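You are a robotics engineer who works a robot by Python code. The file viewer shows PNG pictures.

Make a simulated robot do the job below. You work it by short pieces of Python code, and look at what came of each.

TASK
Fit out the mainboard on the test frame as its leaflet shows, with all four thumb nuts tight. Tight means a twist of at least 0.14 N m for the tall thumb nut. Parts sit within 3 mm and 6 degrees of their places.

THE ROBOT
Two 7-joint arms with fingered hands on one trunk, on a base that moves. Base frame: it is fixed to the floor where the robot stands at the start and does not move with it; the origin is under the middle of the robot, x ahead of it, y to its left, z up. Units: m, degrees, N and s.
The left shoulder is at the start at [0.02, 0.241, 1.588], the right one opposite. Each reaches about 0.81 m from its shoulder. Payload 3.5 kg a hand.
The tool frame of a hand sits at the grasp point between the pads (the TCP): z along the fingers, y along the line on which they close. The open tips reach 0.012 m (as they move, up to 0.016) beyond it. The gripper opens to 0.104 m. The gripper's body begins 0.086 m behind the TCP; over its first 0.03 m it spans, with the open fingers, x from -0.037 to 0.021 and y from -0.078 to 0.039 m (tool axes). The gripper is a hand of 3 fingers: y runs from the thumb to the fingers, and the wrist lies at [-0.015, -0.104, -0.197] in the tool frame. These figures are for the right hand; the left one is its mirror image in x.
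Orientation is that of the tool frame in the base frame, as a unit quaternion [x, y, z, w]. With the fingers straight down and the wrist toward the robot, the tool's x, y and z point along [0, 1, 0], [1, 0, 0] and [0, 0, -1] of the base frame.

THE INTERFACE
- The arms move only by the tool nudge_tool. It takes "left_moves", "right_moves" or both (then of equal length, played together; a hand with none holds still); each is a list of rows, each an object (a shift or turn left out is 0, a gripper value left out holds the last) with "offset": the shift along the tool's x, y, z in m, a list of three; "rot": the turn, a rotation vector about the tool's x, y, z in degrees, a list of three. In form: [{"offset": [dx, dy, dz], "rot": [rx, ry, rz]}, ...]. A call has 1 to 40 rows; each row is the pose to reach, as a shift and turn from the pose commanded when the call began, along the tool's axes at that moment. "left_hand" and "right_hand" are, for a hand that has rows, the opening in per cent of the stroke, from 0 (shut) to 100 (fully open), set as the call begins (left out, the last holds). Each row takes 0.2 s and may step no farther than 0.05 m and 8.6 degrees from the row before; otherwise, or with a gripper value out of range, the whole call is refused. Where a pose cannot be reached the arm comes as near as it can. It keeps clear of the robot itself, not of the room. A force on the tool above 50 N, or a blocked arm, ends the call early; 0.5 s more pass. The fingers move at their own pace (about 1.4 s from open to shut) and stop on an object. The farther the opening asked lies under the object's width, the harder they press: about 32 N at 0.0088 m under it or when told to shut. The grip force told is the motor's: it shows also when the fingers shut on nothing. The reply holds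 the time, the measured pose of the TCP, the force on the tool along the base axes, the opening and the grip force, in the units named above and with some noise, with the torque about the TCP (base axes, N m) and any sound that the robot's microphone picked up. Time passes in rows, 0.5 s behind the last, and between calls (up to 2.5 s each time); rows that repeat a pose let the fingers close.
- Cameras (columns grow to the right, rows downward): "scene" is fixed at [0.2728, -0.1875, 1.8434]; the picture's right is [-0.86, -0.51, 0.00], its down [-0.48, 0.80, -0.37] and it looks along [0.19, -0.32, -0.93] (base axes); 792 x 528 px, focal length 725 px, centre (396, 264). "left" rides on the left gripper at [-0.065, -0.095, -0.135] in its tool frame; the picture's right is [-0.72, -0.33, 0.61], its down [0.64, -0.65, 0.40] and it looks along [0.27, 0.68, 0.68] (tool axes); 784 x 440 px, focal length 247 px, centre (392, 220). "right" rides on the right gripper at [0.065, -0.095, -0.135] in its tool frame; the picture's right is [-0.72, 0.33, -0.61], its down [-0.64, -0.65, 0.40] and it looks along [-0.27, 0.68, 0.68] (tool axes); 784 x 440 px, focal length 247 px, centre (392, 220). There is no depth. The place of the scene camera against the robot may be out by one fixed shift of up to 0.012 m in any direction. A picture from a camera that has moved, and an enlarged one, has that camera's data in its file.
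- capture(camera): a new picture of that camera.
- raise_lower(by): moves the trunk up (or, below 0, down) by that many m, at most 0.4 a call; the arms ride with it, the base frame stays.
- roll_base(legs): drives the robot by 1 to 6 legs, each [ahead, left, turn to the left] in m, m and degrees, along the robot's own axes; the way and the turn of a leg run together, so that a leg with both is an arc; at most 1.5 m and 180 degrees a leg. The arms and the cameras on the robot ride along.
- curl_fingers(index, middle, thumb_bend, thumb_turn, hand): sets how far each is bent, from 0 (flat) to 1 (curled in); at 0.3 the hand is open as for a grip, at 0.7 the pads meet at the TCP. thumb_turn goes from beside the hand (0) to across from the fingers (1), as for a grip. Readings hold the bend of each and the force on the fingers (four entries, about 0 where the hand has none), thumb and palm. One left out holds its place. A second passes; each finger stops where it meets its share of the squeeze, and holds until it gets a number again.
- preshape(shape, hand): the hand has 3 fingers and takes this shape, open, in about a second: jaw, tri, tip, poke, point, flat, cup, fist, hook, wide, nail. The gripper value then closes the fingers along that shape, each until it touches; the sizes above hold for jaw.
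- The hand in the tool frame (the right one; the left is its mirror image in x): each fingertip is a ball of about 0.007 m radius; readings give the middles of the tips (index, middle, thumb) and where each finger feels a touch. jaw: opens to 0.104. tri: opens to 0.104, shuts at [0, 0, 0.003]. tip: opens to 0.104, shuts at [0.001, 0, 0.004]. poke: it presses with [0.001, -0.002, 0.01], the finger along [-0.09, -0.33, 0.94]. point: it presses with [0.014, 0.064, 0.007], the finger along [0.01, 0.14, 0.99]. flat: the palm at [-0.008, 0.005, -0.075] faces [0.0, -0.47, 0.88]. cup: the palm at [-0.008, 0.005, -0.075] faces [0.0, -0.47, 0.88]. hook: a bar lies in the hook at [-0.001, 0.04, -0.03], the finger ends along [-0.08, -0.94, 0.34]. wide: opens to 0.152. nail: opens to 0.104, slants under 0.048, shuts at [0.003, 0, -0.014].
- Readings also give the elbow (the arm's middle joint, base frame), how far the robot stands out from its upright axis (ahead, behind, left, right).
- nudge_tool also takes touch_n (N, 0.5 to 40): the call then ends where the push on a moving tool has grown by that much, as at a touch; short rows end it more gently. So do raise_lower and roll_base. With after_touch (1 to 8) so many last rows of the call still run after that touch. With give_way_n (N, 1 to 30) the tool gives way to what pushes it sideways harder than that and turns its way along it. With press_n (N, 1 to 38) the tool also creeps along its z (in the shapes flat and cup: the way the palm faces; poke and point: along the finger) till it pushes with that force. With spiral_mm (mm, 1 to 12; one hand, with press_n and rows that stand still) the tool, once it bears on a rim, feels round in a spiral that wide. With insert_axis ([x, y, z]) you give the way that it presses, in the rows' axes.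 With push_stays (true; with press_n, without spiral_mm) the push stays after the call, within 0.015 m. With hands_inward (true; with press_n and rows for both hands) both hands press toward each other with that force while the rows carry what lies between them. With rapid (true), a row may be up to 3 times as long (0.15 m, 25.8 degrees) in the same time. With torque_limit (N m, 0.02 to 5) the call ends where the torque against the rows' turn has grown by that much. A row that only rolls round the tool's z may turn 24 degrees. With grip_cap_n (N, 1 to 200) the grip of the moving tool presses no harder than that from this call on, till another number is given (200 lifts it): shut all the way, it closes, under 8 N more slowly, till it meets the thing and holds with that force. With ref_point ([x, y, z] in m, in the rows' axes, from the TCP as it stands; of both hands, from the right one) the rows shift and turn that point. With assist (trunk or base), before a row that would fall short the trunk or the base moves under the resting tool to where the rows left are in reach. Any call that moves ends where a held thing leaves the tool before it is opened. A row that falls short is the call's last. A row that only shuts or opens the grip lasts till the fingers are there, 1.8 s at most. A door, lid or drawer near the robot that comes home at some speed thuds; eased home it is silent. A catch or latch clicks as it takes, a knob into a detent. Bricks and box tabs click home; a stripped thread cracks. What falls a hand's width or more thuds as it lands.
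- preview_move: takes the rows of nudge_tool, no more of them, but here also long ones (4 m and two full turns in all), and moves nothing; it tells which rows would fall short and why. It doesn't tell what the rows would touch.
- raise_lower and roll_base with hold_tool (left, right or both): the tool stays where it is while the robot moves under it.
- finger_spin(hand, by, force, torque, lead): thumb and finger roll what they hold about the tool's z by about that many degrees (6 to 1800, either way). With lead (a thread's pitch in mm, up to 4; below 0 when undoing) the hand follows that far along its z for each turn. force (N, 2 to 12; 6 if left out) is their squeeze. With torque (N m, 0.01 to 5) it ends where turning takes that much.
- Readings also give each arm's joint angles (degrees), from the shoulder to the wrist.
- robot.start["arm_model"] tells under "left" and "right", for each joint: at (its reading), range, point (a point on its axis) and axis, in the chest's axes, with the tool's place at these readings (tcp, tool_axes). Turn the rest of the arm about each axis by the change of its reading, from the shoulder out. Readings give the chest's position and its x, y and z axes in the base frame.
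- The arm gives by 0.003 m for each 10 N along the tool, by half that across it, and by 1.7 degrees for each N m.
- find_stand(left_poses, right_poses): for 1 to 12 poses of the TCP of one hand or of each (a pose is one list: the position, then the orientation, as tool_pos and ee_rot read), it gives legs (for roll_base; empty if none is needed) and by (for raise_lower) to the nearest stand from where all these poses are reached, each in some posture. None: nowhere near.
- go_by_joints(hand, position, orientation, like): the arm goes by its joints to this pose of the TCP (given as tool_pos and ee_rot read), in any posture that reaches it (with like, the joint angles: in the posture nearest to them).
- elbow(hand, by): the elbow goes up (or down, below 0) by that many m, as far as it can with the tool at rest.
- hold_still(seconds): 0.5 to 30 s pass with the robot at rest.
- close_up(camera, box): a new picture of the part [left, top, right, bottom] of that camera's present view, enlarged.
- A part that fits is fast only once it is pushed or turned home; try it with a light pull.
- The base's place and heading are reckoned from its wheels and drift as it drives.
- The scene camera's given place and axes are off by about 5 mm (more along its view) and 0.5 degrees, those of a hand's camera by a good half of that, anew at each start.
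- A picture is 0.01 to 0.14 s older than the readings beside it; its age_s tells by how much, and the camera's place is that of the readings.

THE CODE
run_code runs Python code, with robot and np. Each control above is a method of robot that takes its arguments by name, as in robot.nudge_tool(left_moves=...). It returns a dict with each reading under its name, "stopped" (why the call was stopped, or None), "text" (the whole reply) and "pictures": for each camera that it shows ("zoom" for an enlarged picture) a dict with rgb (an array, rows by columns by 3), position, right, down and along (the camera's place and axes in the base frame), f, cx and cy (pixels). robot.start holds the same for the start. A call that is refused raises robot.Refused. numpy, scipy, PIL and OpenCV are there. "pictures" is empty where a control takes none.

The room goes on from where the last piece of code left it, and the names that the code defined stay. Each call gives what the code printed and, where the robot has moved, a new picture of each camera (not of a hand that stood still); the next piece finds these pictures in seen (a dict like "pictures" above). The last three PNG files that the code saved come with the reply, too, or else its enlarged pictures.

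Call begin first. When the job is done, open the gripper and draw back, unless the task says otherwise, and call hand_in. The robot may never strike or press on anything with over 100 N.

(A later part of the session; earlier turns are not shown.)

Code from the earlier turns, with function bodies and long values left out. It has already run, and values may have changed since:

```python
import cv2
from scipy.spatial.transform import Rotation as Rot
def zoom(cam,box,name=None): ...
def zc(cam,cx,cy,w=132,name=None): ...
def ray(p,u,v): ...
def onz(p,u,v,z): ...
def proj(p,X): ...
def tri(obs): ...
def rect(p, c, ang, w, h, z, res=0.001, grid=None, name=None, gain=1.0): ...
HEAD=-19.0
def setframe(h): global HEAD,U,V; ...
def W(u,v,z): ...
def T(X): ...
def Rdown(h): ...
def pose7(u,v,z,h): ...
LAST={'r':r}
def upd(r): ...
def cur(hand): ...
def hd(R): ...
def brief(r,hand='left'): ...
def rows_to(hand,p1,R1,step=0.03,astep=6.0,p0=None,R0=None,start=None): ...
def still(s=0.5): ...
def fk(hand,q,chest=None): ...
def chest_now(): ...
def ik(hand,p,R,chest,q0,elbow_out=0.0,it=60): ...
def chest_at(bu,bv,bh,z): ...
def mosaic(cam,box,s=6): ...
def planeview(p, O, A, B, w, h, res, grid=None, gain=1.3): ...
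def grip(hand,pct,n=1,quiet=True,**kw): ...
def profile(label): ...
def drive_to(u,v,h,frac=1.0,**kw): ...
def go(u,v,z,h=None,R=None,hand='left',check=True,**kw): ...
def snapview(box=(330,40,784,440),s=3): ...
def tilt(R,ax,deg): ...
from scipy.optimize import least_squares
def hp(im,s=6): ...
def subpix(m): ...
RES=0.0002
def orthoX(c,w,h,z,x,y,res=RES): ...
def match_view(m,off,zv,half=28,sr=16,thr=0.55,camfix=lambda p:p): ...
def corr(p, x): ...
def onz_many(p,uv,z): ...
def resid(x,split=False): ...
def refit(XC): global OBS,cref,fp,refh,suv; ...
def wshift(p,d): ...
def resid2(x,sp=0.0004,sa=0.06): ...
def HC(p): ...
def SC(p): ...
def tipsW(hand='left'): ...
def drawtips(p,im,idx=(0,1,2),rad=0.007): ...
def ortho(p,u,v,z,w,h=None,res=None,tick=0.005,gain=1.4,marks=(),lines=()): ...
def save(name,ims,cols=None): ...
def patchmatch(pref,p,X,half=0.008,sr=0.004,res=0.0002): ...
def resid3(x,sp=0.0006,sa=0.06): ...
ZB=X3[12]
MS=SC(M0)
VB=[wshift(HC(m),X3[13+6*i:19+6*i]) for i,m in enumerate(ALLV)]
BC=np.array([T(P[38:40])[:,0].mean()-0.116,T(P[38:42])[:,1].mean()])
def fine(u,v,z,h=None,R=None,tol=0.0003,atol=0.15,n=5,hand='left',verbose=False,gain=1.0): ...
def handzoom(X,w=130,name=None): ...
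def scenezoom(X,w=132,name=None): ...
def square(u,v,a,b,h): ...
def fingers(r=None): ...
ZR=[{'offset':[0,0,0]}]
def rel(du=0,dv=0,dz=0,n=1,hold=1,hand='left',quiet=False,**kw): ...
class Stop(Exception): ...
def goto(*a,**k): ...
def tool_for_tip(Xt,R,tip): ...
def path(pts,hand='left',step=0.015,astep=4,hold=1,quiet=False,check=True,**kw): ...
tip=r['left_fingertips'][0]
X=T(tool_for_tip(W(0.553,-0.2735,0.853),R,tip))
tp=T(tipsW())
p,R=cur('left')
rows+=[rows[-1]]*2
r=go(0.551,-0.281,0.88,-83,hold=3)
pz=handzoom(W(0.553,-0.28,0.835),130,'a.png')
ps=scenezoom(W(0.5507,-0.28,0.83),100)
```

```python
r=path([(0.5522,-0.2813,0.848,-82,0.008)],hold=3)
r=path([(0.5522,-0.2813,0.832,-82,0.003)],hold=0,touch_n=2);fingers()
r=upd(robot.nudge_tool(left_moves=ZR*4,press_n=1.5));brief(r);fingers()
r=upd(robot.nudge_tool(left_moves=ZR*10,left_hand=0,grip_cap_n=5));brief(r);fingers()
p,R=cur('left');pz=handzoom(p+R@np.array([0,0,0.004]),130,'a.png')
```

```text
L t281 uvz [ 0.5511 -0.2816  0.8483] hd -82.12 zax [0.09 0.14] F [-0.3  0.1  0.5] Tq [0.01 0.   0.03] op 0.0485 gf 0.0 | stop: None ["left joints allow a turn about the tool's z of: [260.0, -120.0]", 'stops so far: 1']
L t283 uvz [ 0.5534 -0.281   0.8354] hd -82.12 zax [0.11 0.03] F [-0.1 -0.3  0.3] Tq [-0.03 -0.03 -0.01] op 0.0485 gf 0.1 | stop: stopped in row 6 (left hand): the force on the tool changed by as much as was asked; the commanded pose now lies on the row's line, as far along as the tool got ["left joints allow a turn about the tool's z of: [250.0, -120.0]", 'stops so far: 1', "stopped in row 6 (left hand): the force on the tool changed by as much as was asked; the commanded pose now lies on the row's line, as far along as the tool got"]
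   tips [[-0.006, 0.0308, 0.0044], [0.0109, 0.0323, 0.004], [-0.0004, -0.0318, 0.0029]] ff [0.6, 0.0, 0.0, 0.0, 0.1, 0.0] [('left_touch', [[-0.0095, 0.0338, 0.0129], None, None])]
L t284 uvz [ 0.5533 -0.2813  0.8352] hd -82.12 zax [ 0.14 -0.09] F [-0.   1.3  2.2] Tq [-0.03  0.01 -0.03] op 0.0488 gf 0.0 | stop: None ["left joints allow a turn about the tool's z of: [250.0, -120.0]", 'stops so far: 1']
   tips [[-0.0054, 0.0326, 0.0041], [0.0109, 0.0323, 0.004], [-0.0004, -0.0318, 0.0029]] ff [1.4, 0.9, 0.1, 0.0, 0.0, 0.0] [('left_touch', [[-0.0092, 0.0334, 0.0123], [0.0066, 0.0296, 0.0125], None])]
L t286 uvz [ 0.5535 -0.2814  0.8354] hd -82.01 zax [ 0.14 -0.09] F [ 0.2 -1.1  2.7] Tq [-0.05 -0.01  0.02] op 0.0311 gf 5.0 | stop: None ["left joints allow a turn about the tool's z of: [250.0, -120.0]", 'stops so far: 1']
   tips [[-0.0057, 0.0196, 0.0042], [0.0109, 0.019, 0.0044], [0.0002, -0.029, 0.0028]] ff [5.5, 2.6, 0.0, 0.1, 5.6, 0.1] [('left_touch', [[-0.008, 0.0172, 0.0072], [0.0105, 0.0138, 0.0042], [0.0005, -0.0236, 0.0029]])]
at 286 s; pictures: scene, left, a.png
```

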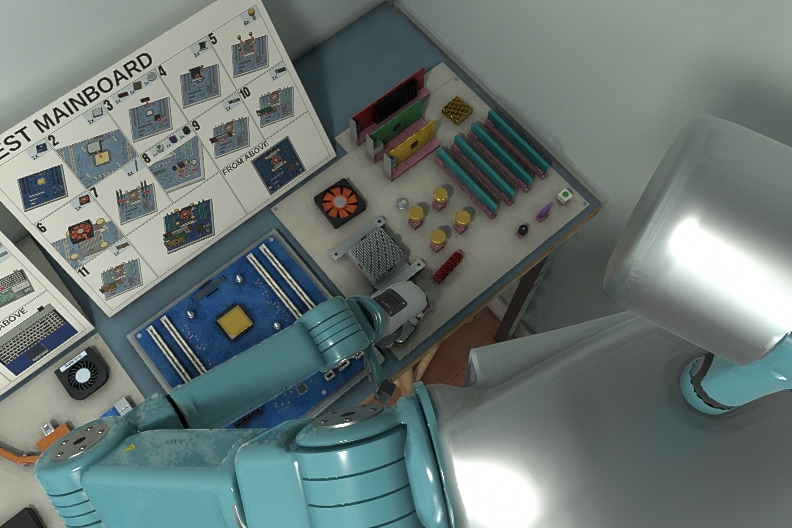

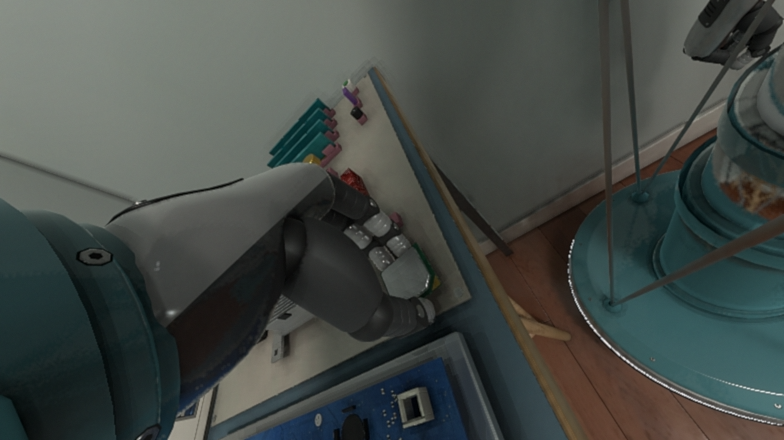

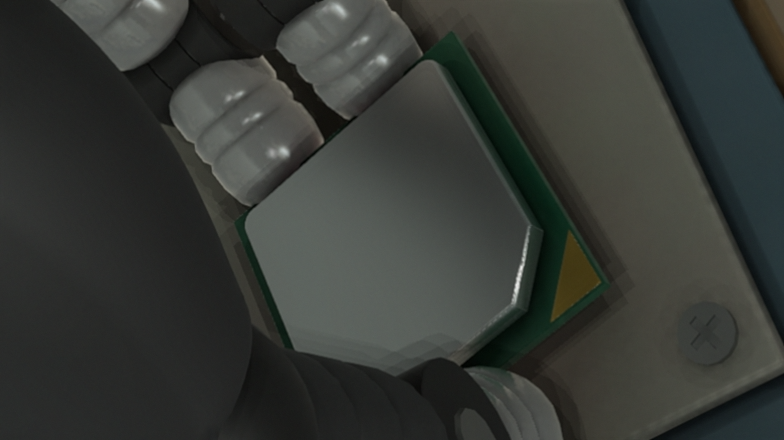

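```python
r=rel(dz=0.006,n=2);fingers()
ims=[]
for i in range(2):
    pz=HC(zoom('left',[350,225,480,298]));ims.append(pz['rgb'][:,100:700])
    if i<1: r=still(5);fingers()
save('a.png',ims)
```

```text
L t287 uvz [ 0.5543 -0.2804  0.8403] hd -82.01 zax [0.11 0.03] F [-0.1  0.3 -0.3] Tq [-0.01  0.02  0.  ] op 0.0307 gf 4.8 | stop: None ["left joints allow a turn about the tool's z of: [260.0, -120.0]", 'stops so far: 1']
   tips [[-0.0062, 0.0187, 0.0043], [0.0109, 0.019, 0.0044], [0.0002, -0.029, 0.0028]] ff [3.3, 2.4, 0.0, 0.0, 5.6, 0.0] [('left_touch', [[-0.0071, 0.0141, 0.0037], [0.0108, 0.0127, 0.0042], [0.0004, -0.0238, 0.0028]])]
   tips [[-0.006, 0.0193, 0.0043], [0.0109, 0.019, 0.0044], [0.0002, -0.029, 0.0028]] ff [3.3, 2.5, 0.1, 0.0, 5.8, 0.0] [('left_touch', [[-0.0063, 0.0144, 0.0045], [0.0105, 0.0133, 0.0039], [0.0013, -0.0239, 0.0034]])]
at 292 s; pictures: scene, left, a.png
```

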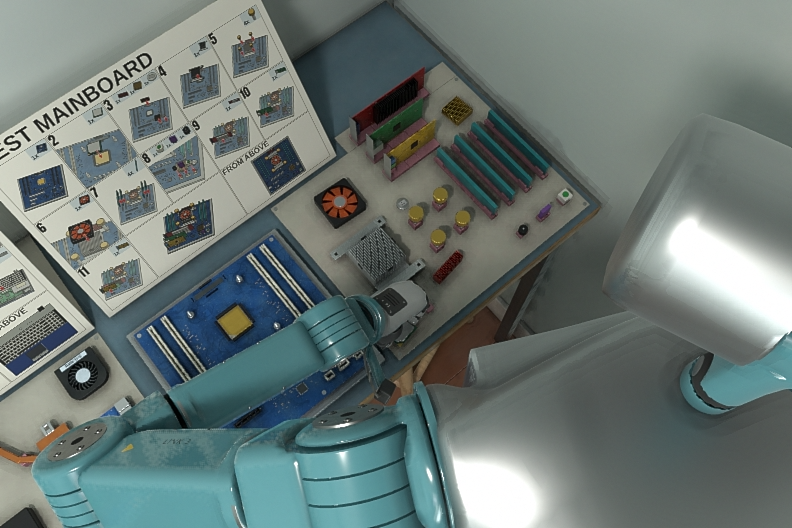

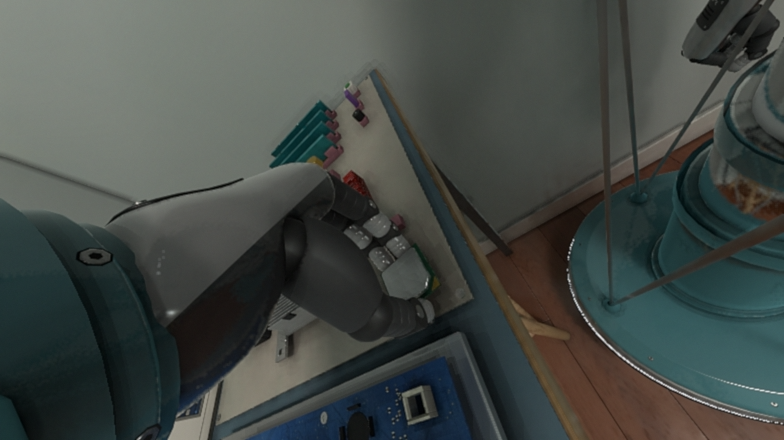

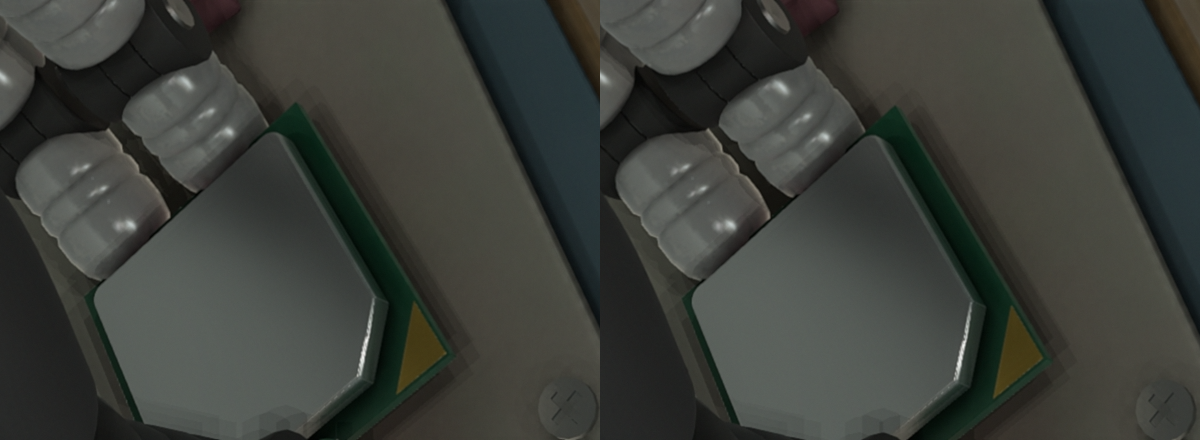

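```python
CREF=W(BC[0],BC[1],0);REFI=rect(MS,CREF,HEAD,0.26,0.26,ZB,RES);REFH=hp(REFI)
_b=REFI.astype(int);notblue=~((_b[...,2]>_b[...,0]+25)&(_b[...,2]>_b[...,1]+12))
big=cv2.morphologyEx(notblue.astype(np.uint8),cv2.MORPH_OPEN,np.ones((13,13),np.uint8))
big=cv2.dilate(big,np.ones((25,25),np.uint8))
en=cv2.boxFilter(REFH**2,-1,(45,45));GP=[]
for y in range(70,1231,22):
    for x in range(70,1231,22):
        if not big[y-22:y+23,x-22:x+23].any(): GP.append((x,y,en[y,x]))
GP=np.array(GP);GP=GP[GP[:,2]>np.percentile(GP[:,2],45)][:,:2].astype(int);print(len(GP))
GX=np.array([orthoX(CREF,0.26,0.26,ZB,x,y) for x,y in GP])
def localize(pics,sr=14,verbose=True,half=22,thr=0.65):
    # pics: corrected hand pictures from one pose; returns the correction in the camera's axes
    if isinstance(pics,dict): pics=[pics]
    obs=[]
    for p in pics:
        im=rect(p,CREF,HEAD,0.26,0.26,ZB,RES);h=hp(im);valid=cv2.erode((im.max(2)>0).astype(np.uint8),np.ones((2*half+9,)*2,np.uint8))
        UV=[];XX=[]
        for (x,y),X in zip(GP,GX):
            if not valid[y,x]: continue
            m=cv2.matchTemplate(h[y-half-sr:y+half+sr+1,x-half-sr:x+half+sr+1],REFH[y-half:y+half+1,x-half:x+half+1],cv2.TM_CCOEFF_NORMED)
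            mx,my,sc=subpix(m)
            if sc>thr: UV.append(proj(p,orthoX(CREF,0.26,0.26,ZB,x+mx-sr,y+my-sr)));XX.append(X)
        if UV: obs.append((p,np.array(UV),np.array(XX)))
    n=sum(len(o[1]) for o in obs)
    if n<6: print('localize: too few',n);return np.zeros(6)
    def f(x):
        e=np.concatenate([(onz_many(corr(p,x),uv,ZB)-X)[:,:2].ravel() for p,uv,X in obs])/0.00005
        return np.r_[e,x[:3]/0.002,x[3:]/0.003]
    s=least_squares(f,np.zeros(6),loss='soft_l1',f_scale=1,x_scale=0.001)
    s=least_squares(f,s.x,loss='cauchy',f_scale=2,x_scale=0.001)
    if verbose:
        p=pics[0];q=corr(p,s.x);t=cur('left')[0]
        A=np.array([p['right'],p['down'],p['along']]).T;B=np.array([q['right'],q['down'],q['along']]).T
        t2=q['position']+B@A.T@(t-p['position'])
        print('localize n',n,'res %.3f mm'%(np.median(np.abs(s.fun[:-6]))*0.05),'true-read TCP mm',np.round(T(t2-t)*1000,2),'rot',np.round(T(Rot.from_matrix(B@A.T).as_rotvec(degrees=True)),2))
    return s.x
def boardfix():
    return localize([HC(zoom('left',b)) for b in ([400,120,784,335],[400,225,784,440])])
r=path([(0.554,-0.2804,0.895,-82,0.008),(0.707,-0.1058,0.895,-90,0.015),(0.707,-0.1058,0.868,-90,0.006)],hold=4);fingers()
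dx=boardfix()
p,R=cur('left');pz=corr(HC(zoom('left',[345,235,475,308],'a.png')),dx);ps=scenezoom(W(0.708,-0.1008,0.86),100,'b.png')
```

```text
564
L t299 uvz [ 0.7054 -0.1061  0.8671] hd -89.87 zax [-0.08 -0.24] F [ 0.1 -0.7  0.4] Tq [-0.01 -0.01  0.  ] op 0.0303 gf 4.6 | stop: None ["left joints allow a turn about the tool's z of: [150.0, -20.0]", 'stops so far: 1']
   tips [[-0.006, 0.0193, 0.0043], [0.0109, 0.019, 0.0044], [0.0002, -0.029, 0.0028]] ff [3.2, 2.4, 0.0, 0.1, 5.5, 0.0] [('left_touch', [[-0.0066, 0.0137, 0.004], [0.0112, 0.0134, 0.0041], [0.0012, -0.0233, 0.0033]])]
localize n 452 res 0.066 mm true-read TCP mm [-0.06 -0.04  1.65] rot [-0.23 -0.23  0.  ]
at 299 s; pictures: scene, left, a.png, b.png
```

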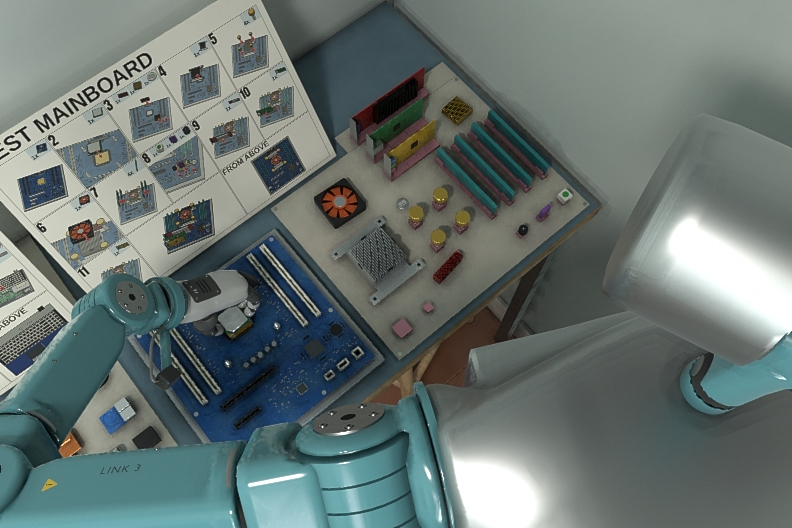

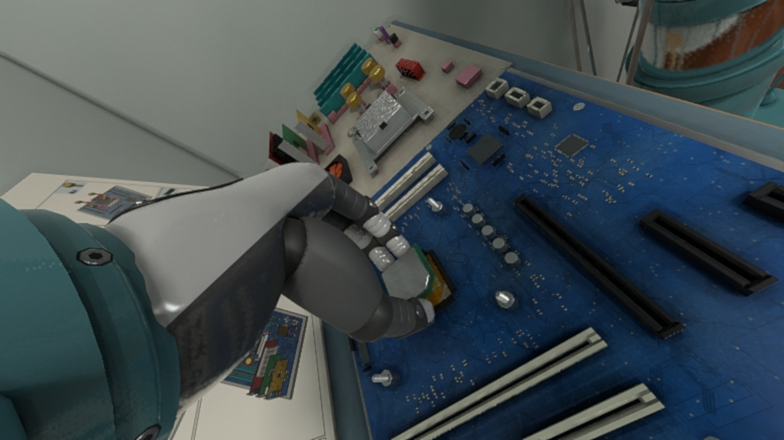

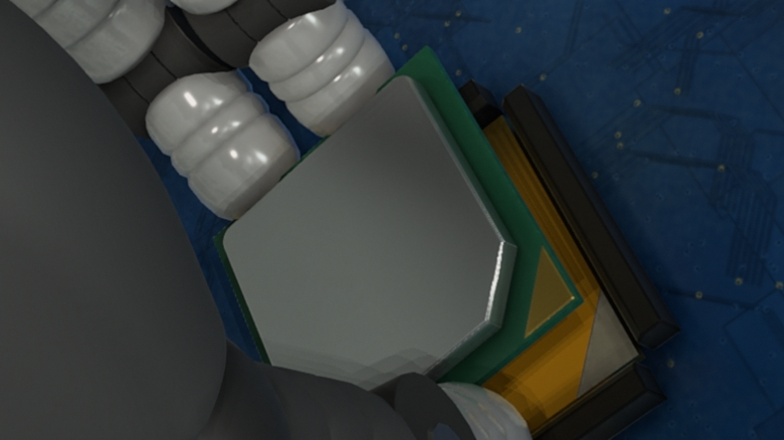

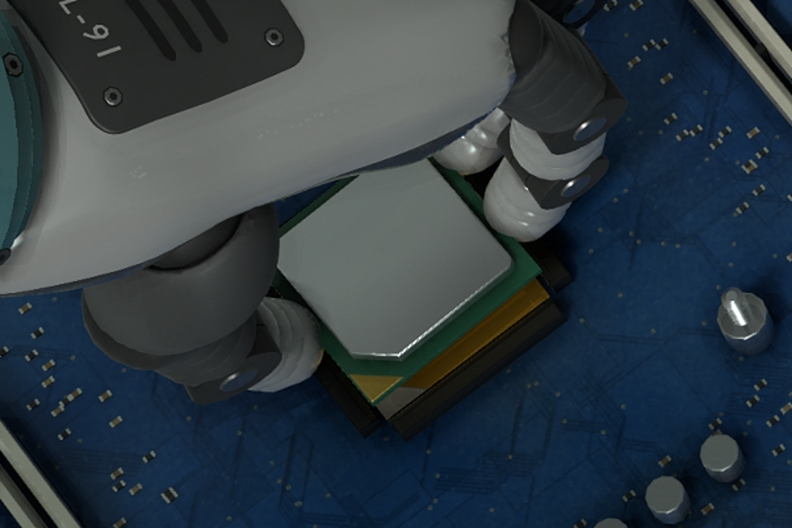

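```python
def gridmatch(p,sr=14,half=22,thr=0.65):
    im=rect(p,CREF,HEAD,0.26,0.26,ZB,RES);h=hp(im);valid=cv2.erode((im.max(2)>0).astype(np.uint8),np.ones((2*half+9,)*2,np.uint8))
    I=[];UV=[]
    for i,(x,y) in enumerate(GP):
        if not valid[y,x]: continue
        m=cv2.matchTemplate(h[y-half-sr:y+half+sr+1,x-half-sr:x+half+sr+1],REFH[y-half:y+half+1,x-half:x+half+1],cv2.TM_CCOEFF_NORMED)
        mx,my,sc=subpix(m)
        if sc>thr: I.append(i);UV.append(proj(p,orthoX(CREF,0.26,0.26,ZB,x+mx-sr,y+my-sr)))
    return np.array(I,int),np.array(UV).reshape(-1,2)
GM=[gridmatch(p,sr=8) for p in VB[:7]]
GZ=np.full(len(GP),np.nan);GS=proj(MS,GX);GX3=GX.copy()
for i in range(len(GP)):
    obs=[(p,*uv[list(I).index(i)]) for p,(I,uv) in zip(VB,GM) if i in I]
    if len(obs)>=2:
        X,res=tri([(MS,*GS[i])]+obs)
        if res.max()<0.15: GZ[i]=X[2];GX3[i]=onz(MS,*GS[i],X[2])
ok=~np.isnan(GZ);print(ok.sum(),np.histogram((GZ[ok]-ZB)*1000,np.arange(-1.2,0.61,0.1)))
GP=GP[ok];GX3=GX3[ok];GX=GX[ok]
def onz_vec(p,uv,z):
    d=np.array(p['along'])+np.outer((uv[:,0]-p['cx'])/p['f'],p['right'])+np.outer((uv[:,1]-p['cy'])/p['f'],p['down'])
    return np.array(p['position'])+d*((z-p['position'][2])/d[:,2])[:,None]
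def localize(pics,sr=14,verbose=True):
    if isinstance(pics,dict): pics=[pics]
    obs=[(p,)+gridmatch(p,sr) for p in pics];obs=[o for o in obs if len(o[1])]
    n=sum(len(o[1]) for o in obs)
    if n<6: print('localize: too few',n);return np.zeros(6)
    def f(x):
        e=np.concatenate([(onz_vec(corr(p,x),uv,GX3[I,2])-GX3[I])[:,:2].ravel() for p,I,uv in obs])/0.00005
        return np.r_[e,x[:3]/0.002,x[3:]/0.002]
    s=least_squares(f,np.zeros(6),loss='soft_l1',f_scale=1,x_scale=0.001)
    s=least_squares(f,s.x,loss='cauchy',f_scale=2,x_scale=0.001)
    p=pics[0];q=corr(p,s.x);t=cur('left')[0]
    A=np.array([p['right'],p['down'],p['along']]).T;B=np.array([q['right'],q['down'],q['along']]).T
    t2=q['position']+B@A.T@(t-p['position'])
    LAST['true']=(t2,B@A.T@cur('left')[1])
    if verbose: print('localize n',n,'res %.3f mm'%(np.median(np.abs(s.fun[:-6]))*0.05),'true-read TCP mm',np.round(T(t2-t)*1000,2),'rot',np.round(T(Rot.from_matrix(B@A.T).as_rotvec(degrees=True)),2))
    return s.x
dx=boardfix()
pz=corr(HC(zoom('left',[345,235,475,308])),dx)
A_,r1=tri([(pz,583,300),(ps,375,405)]);B_,r2=tri([(pz,428,46),(ps,541,272)]);print(T(A_),r1,T(B_),r2)
zc_=(A_[2]+B_[2])/2;print('back right',T(onz(pz,213,237,zc_)))
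save('a.png',[ortho(q,0.708,-0.1008,zc_,0.07,res=0.0001,tick=0.002,lines=[square(0.708,-0.1008,0.0375,0.0375,0)]) for q in (pz,ps)])
```

```text
521 (array([  0,   0,   0,   0,   0,   6, 109,  98,  13,   8,  37, 103, 139,   8,   0,   0,   0,   0]), array([-1.2, -1.1, -1. , -0.9, -0.8, -0.7, -0.6, -0.5, -0.4, -0.3, -0.2, -0.1,  0. ,  0.1,  0.2,  0.3,  0.4,  0.5,  0.6]))
localize n 446 res 0.019 mm true-read TCP mm [ 0.11 -0.06  1.27] rot [-0.06  0.01 -0.02]
[ 0.687  -0.083   0.8648] [0.08 0.08] [ 0.6878 -0.1197  0.8663] [0.1 0.1]
back right [ 0.7252 -0.1186  0.8655]
at 299 s; pictures: a.png
```

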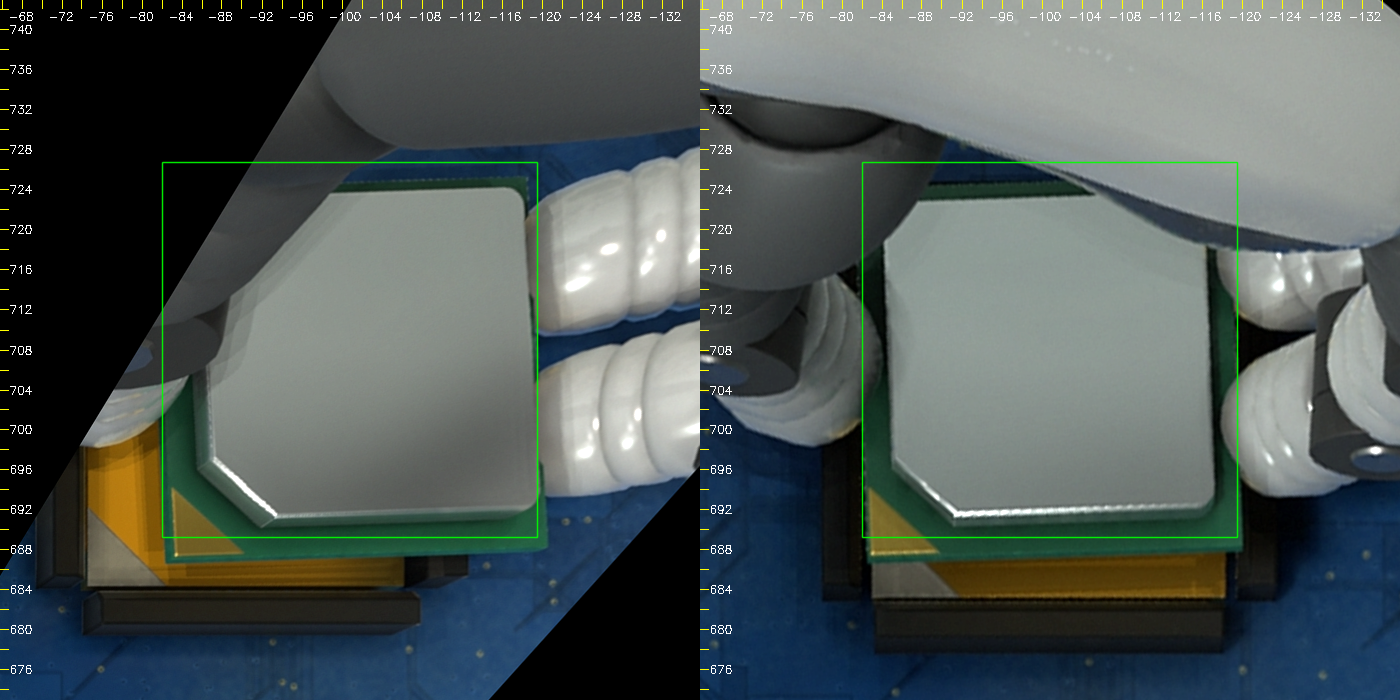

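```python
def Rz(deg): return Rot.from_euler('z',deg,degrees=True).as_matrix()
def setheld(X,yaw,Rp=None):
    # part's reference point X (base) and its turn from the wanted orientation, as seen at the last fix
    t,R=LAST['true'];Rp=Rz(yaw) if Rp is None else Rp
    HELD['p']=R.T@(X-t);HELD['R']=R.T@Rp
HELD={}
def held_now():
    t,R=LAST['true'];return t+R@HELD['p'],R@HELD['R']
def held_err(u,v,z):
    X,Rp=held_now();return W(u,v,z)-X,Rot.from_matrix(Rp.T).as_rotvec(degrees=True)
def servo(u,v,z,n=4,tol=0.0003,atol=0.25,ztol=0.0012,fix=None,level=True,nrows=None,gain=1.0):
    for i in range(n+1):
        e,ea=held_err(u,v,z)
        if not level: ea=np.array([0,0,ea[2]])
        print('  servo err mm',np.round(T(e)*1000,2),'deg',np.round(T(ea),2))
        if i==n or (np.abs(T(e)[:2]).max()<tol and abs(e[2])<ztol and np.abs(ea).max()<atol): break
        t,R=LAST['true'];X,_=held_now();e=e*gain;ea=ea*gain
        Rc=Rot.from_rotvec(np.radians(ea)).as_matrix();t1=X+e+Rc@(t-X)
        k=nrows or max(2,int(np.ceil(np.linalg.norm(t1-t)/0.003)))
        rows=[{'offset':[float(a) for a in R.T@(t1-t)*(j+1)/k],'rot':[float(a) for a in R.T@ea*(j+1)/k]} for j in range(k)]
        r=upd(robot.nudge_tool(left_moves=rows+[rows[-1]]*3))
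        if r['stopped']: raise Stop(r['stopped'])
        (fix or boardfix)()
    brief(LAST['r'])
setheld(W(0.7061,-0.1008,0.8655),1.5)
servo(0.708,-0.1008,0.860,level=False,n=3);fingers()
```

```text
servo err mm [ 1.9  0.  -5.5] deg [ 0.   0.  -1.5]
localize n 438 res 0.015 mm true-read TCP mm [ 0.41 -0.79 -0.06] rot [-0.07  0.05  0.01]
  servo err mm [-1.03  0.96  2.83] deg [ 0.    0.   -0.03]
localize n 449 res 0.017 mm true-read TCP mm [ 1.04 -0.    0.04] rot [-0.   -0.01  0.14]
  servo err mm [-0.19 -1.98 -0.18] deg [ 0.    0.   -0.15]
localize n 444 res 0.015 mm true-read TCP mm [-0.71  1.5   0.1 ] rot [ 0.03 -0.   -0.03]
  servo err mm [ 1.   -0.61 -1.83] deg [0.   0.   0.01]
L t302 uvz [ 0.707  -0.107   0.8646] hd -91.38 zax [-0.08 -0.24] F [0.7 0.7 0.1] Tq [ 0.    0.   -0.01] op 0.0303 gf 4.7 | stop: None ["left joints allow a turn about the tool's z of: [150.0, -20.0]", 'stops so far: 1']
   tips [[-0.006, 0.0193, 0.0043], [0.0109, 0.019, 0.0044], [0.0002, -0.029, 0.0028]] ff [3.2, 2.4, 0.1, 0.0, 5.5, 0.0] [('left_touch', [[-0.0053, 0.0141, 0.0035], [0.0114, 0.0122, 0.0039], [0.0007, -0.0242, 0.0031]])]
at 302 s; pictures: scene, 467_zoom.png, 469_zoom.png, 470_zoom.png
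```

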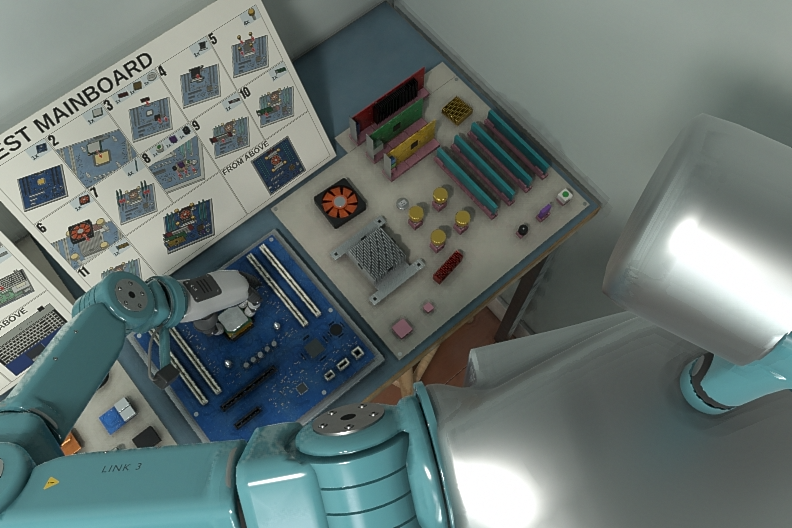

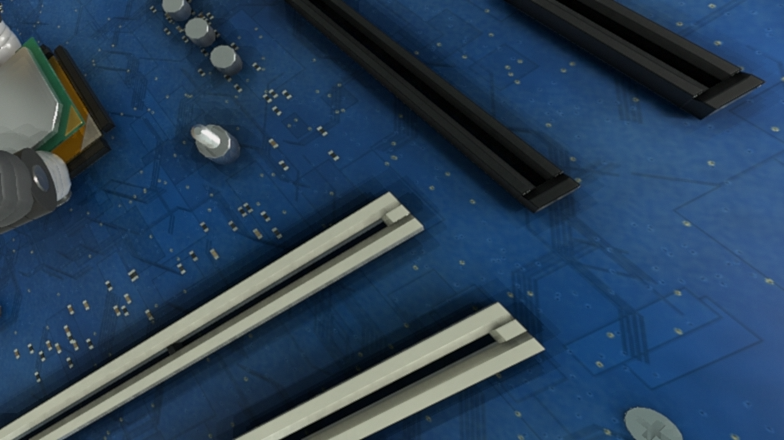

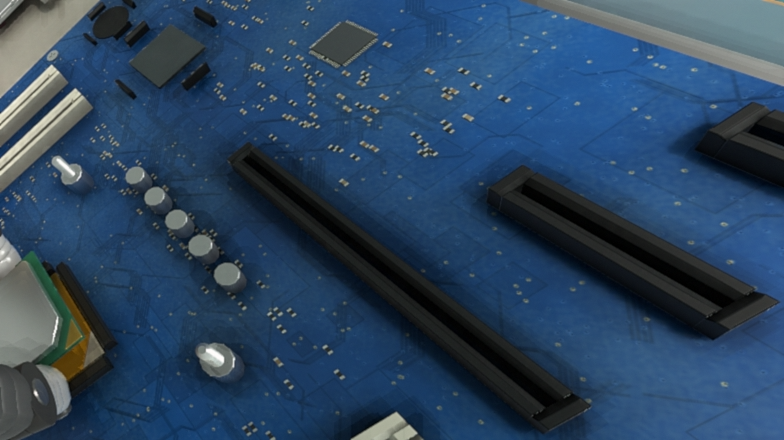

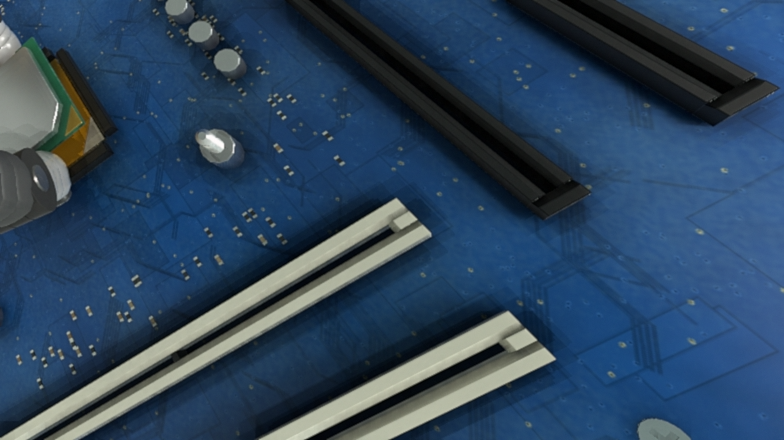

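```python
def qfix():
    localize([HC(zoom('left',[400,150,784,365]))],verbose=False);return T(LAST['true'][0])*1000
def rd(): return T(cur('left')[0])*1000
o=qfix();o2=rd()
def log(s): print('%-14s true'%s,np.round(qfix()-o,2),'read',np.round(rd()-o2,2),LAST['r']['left_joint angles'],LAST['r']['chest position'])
log('start')
for i in range(2): still(0.5);log('still')
for i in range(5): rel(du=0.0005,hold=1,quiet=True);log('u+0.5')
still(1);log('still')
for i in range(5): rel(du=-0.0005,hold=1,quiet=True);log('u-0.5')
for i in range(2): rel(hold=1,quiet=True);log('zero')
fingers()
```

```text
start          true [-0.  0. -0.] read [0. 0. 0.] [34.8, 82.3, -66.9, 100.7, 119.3, -36.1, -75.7] [0.1459, -0.3695, 1.2742]
still          true [-1.07 -0.63 -0.86] read [-1.17  0.98 -1.8 ] [34.8, 82.3, -66.8, 100.7, 119.2, -36.3, -75.9] [0.1458, -0.3695, 1.2742]
still          true [ 0.53  0.19 -2.1 ] read [-0.76  1.01 -1.7 ] [34.8, 82.2, -66.8, 100.6, 119.3, -36.5, -76.1] [0.1459, -0.3695, 1.2742]
u+0.5          true [ 0.5   0.18 -2.12] read [-0.76  1.01 -1.7 ] [34.8, 82.2, -66.8, 100.6, 119.3, -36.5, -76.1] [0.1459, -0.3695, 1.2742]
u+0.5          true [ 0.49  0.2  -2.11] read [-0.76  1.01 -1.7 ] [34.8, 82.2, -66.8, 100.6, 119.3, -36.5, -76.1] [0.1459, -0.3695, 1.2742]
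u+0.5          true [ 2.9  -0.82 -0.92] read [ 1.17 -0.34 -1.7 ] [34.9, 82.0, -66.7, 100.2, 119.4, -36.8, -76.2] [0.1459, -0.3695, 1.2742]
u+0.5          true [ 2.76 -0.93 -0.88] read [ 1.11 -0.47 -1.7 ] [34.9, 82.0, -66.7, 100.3, 119.4, -36.8, -76.2] [0.1459, -0.3695, 1.2742]
u+0.5          true [ 4.4  -0.37  0.34] read [ 3.13  1.06 -0.5 ] [34.9, 82.0, -66.6, 100.0, 119.6, -36.9, -76.4] [0.1459, -0.3695, 1.2742]
still          true [ 4.34 -0.43  0.24] read [ 3.03  1.02 -0.6 ] [34.9, 82.0, -66.6, 100.1, 119.5, -36.9, -76.5] [0.1459, -0.3695, 1.2742]
u-0.5          true [ 2.05 -0.1  -1.17] read [ 0.98  0.54 -0.6 ] [34.9, 82.1, -66.6, 100.2, 119.5, -37.0, -76.4] [0.1459, -0.3695, 1.2742]
u-0.5          true [2.15 0.14 1.01] read [1.17 0.92 0.1 ] [35.0, 82.1, -66.6, 100.4, 119.3, -36.8, -76.1] [0.1459, -0.3695, 1.2742]
u-0.5          true [ 2.23  0.61 -0.12] read [1.1  1.43 0.6 ] [34.8, 82.3, -66.6, 100.5, 119.4, -36.7, -76.2] [0.1458, -0.3694, 1.2742]
u-0.5          true [ 2.25  0.68 -0.26] read [1.07 1.52 0.5 ] [34.8, 82.3, -66.6, 100.5, 119.4, -36.7, -76.2] [0.1459, -0.3695, 1.2742]
u-0.5          true [-0.02 -1.13 -0.42] read [-0.41  0.6  -0.5 ] [34.8, 82.3, -66.7, 100.7, 119.2, -36.6, -76.0] [0.1459, -0.3695, 1.2742]
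zero           true [-0.08 -1.19 -0.36] read [-0.48  0.47 -0.5 ] [34.8, 82.2, -66.7, 100.7, 119.2, -36.6, -76.0] [0.1459, -0.3695, 1.2742]
zero           true [-0.05 -1.21 -0.35] read [-0.48  0.47 -0.5 ] [34.8, 82.2, -66.7, 100.7, 119.2, -36.6, -76.0] [0.1459, -0.3695, 1.2742]
   tips [[-0.006, 0.0193, 0.0043], [0.0109, 0.019, 0.0044], [0.0002, -0.029, 0.0028]] ff [3.2, 2.4, 0.0, 0.0, 5.7, 0.0] [('left_touch', [[-0.0056, 0.0139, 0.0044], [0.0112, 0.0128, 0.0039], [0.0002, -0.0245, 0.003]])]
at 310 s; pictures: scene, 499_zoom.png, 501_zoom.png, 503_zoom.png
```

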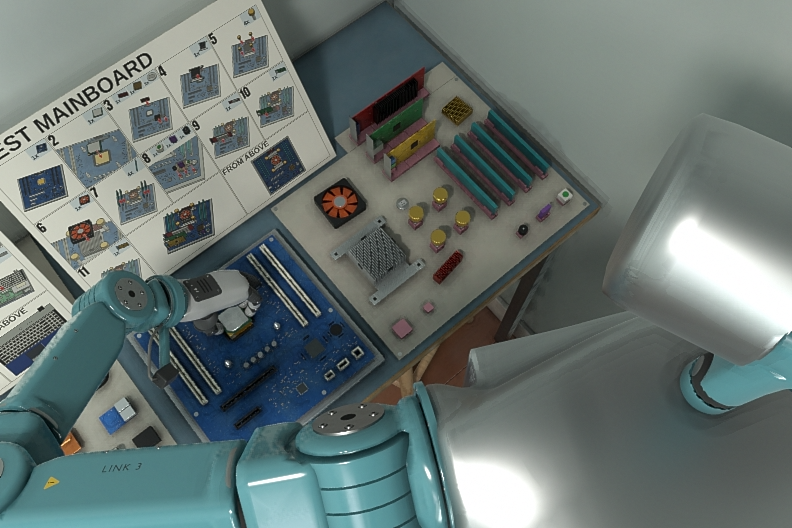

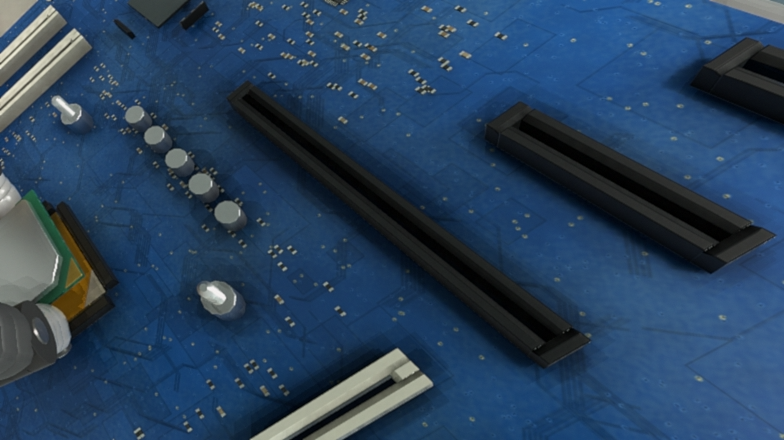

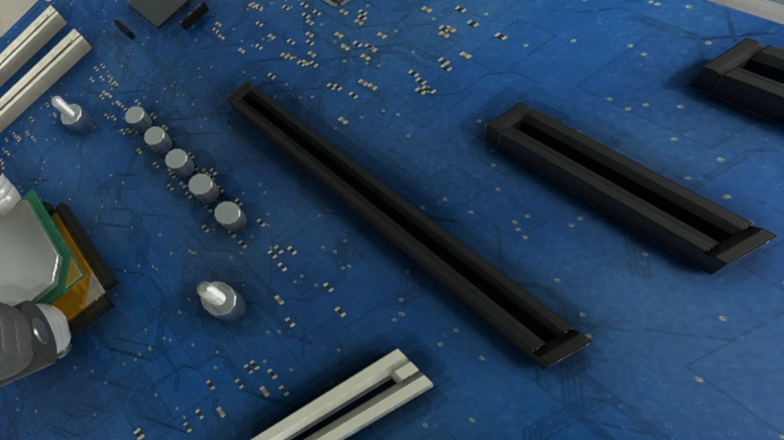

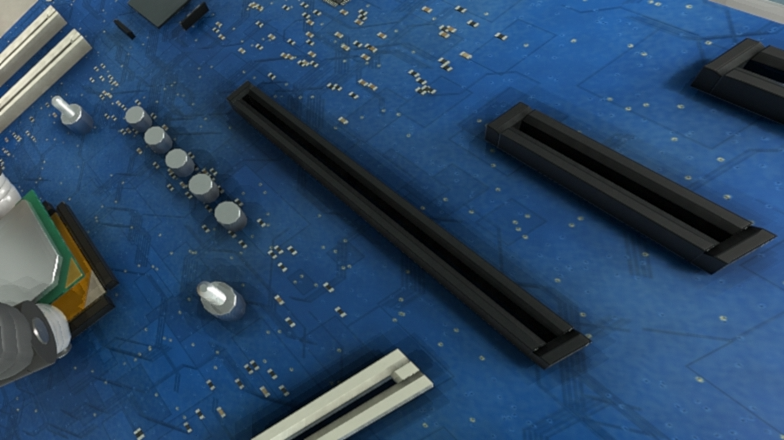

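```python
def qfix(verbose=False): return localize([HC(zoom('left',[400,150,784,365]))],verbose=verbose)
def err(u,v,z):
    e,ea=held_err(u,v,z);print('  err mm',np.round(T(e)*1000,2),'deg',np.round(T(ea),2));return T(e),T(ea)
qfix();e,ea=err(0.708,-0.1008,0.86)
r=rel(du=e[0]*0.6,dv=e[1]*0.6,dz=-0.008,n=5,hold=0,touch_n=2);fingers()
r=still(1);dx=qfix();e,ea=err(0.708,-0.1008,0.8486)
pz=corr(HC(zoom('left',[345,235,475,308],'a.png')),dx);ps=scenezoom(W(0.708,-0.1008,0.85),100,'b.png')
```

```text
err mm [ 1.01  0.6  -1.49] deg [-0.3  -0.06  0.39]
L t312 uvz [ 0.7065 -0.1067  0.8589] hd -91.85 zax [-0.11 -0.02] F [-0.2  0.8  1. ] Tq [ 0.   -0.03 -0.01] op 0.0305 gf 5.2 | stop: stopped in row 5 (left hand): the force on the tool changed by as much as was asked; the commanded pose now lies on the row's line, as far along as the tool got ["left joints allow a turn about the tool's z of: [150.0, -20.0]", 'stops so far: 1', "stopped in row 5 (left hand): the force on the tool changed by as much as was asked; the commanded pose now lies on the row's line, as far along as the tool got"]
   tips [[-0.006, 0.0193, 0.0043], [0.0109, 0.019, 0.0044], [0.0002, -0.029, 0.0028]] ff [3.2, 3.5, 0.0, 0.0, 5.9, 0.1] [('left_touch', [[-0.0058, 0.0139, 0.0042], [0.0097, 0.0145, 0.0059], [-0.0001, -0.0246, 0.0032]])]
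  err mm [ 0.71  1.46 -7.78] deg [-0.26 -0.07  0.4 ]
at 313 s; pictures: scene, left, a.png, b.png
```

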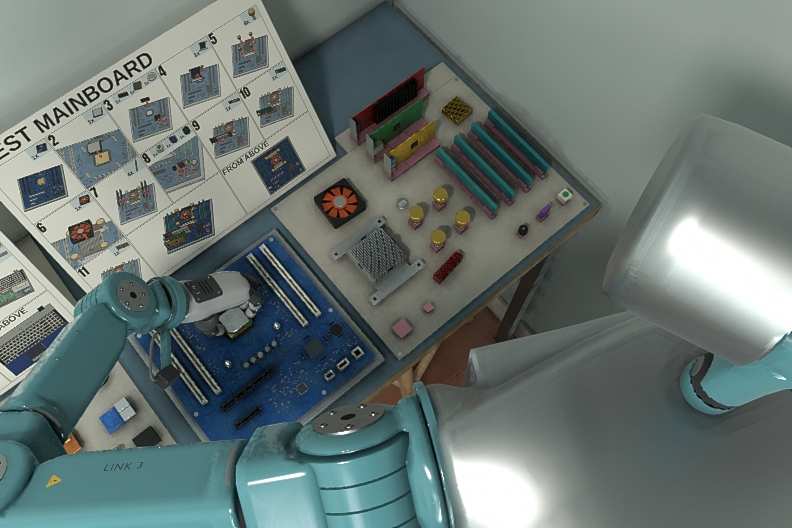

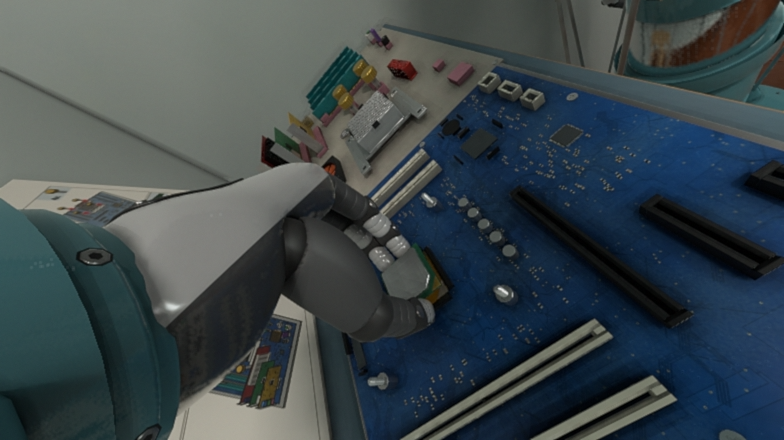

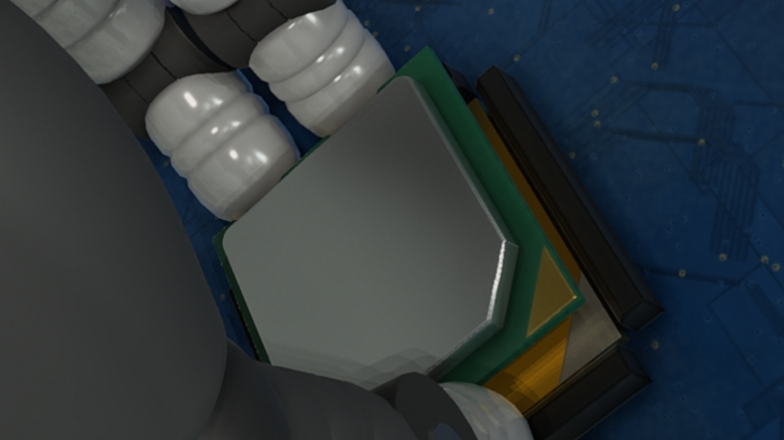

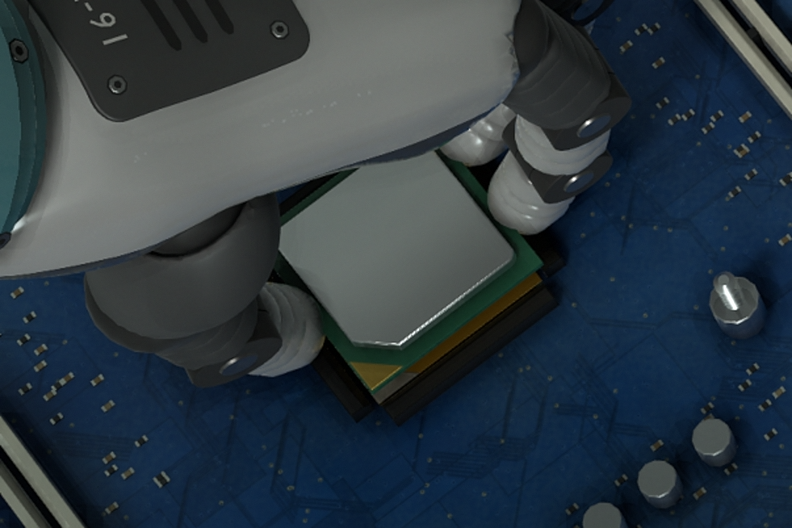

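```python
for i in range(5):
    if np.abs(e[:2]).max()<0.0006: break
    r=rel(du=e[0]*0.7,dv=e[1]*0.7,hold=3);qfix();e,ea=err(0.708,-0.1008,0.8486)
fingers()
if np.abs(e[:2]).max()<0.0008:
    r=grip('left',50,n=5,quiet=False);fingers()
    r=rel(dz=0.04,n=5)
    dx=qfix();pz=corr(handzoom(W(0.708,-0.1008,0.85),130,'a.png'),dx);ps=scenezoom(W(0.708,-0.1008,0.85),100)
    save('b.png',[ortho(q,0.708,-0.1008,0.8486,0.07,res=0.0001,tick=0.002,lines=[square(0.708,-0.1008,0.0375,0.0375,0)]) for q in (pz,ps)])
```

```text
L t314 uvz [ 0.7075 -0.1054  0.8588] hd -91.85 zax [-0.11 -0.02] F [ 0.4 -0.1 -0.2] Tq [ 0.01  0.   -0.03] op 0.0301 gf 5.1 | stop: None ["left joints allow a turn about the tool's z of: [150.0, -20.0]", 'stops so far: 1']
  err mm [ 0.25 -0.45 -7.22] deg [-0.31 -0.    0.43]
   tips [[-0.006, 0.0193, 0.0043], [0.0109, 0.019, 0.0044], [0.0015, -0.0286, 0.0029]] ff [3.1, 3.3, 0.0, 0.0, 5.9, 0.0] [('left_touch', [[-0.0063, 0.014, 0.0036], [0.0098, 0.014, 0.0058], [0.0013, -0.0239, 0.0034]])]
L t316 uvz [ 0.7075 -0.1054  0.8587] hd -91.85 zax [-0.11 -0.02] F [-0.4  0.2 -0.5] Tq [-0.03 -0.02  0.  ] op 0.0512 gf 0.0 | stop: None ["left joints allow a turn about the tool's z of: [150.0, -20.0]", 'stops so far: 1']
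   tips [[-0.006, 0.0325, 0.0044], [0.0104, 0.0327, 0.0039], [0.0007, -0.0339, 0.0037]] ff [0.0, 0.1, 0.0, 0.0, 0.0, 0.0] []
L t317 uvz [ 0.7076 -0.1046  0.9008] hd -91.85 zax [-0.11 -0.02] F [-0.6  0.2  0.2] Tq [ 0.    0.   -0.01] op 0.0512 gf 0.0 | stop: None ["left joints allow a turn about the tool's z of: [150.0, -20.0]", 'stops so far: 1']
at 317 s; pictures: scene, left, a.png, b.png
```

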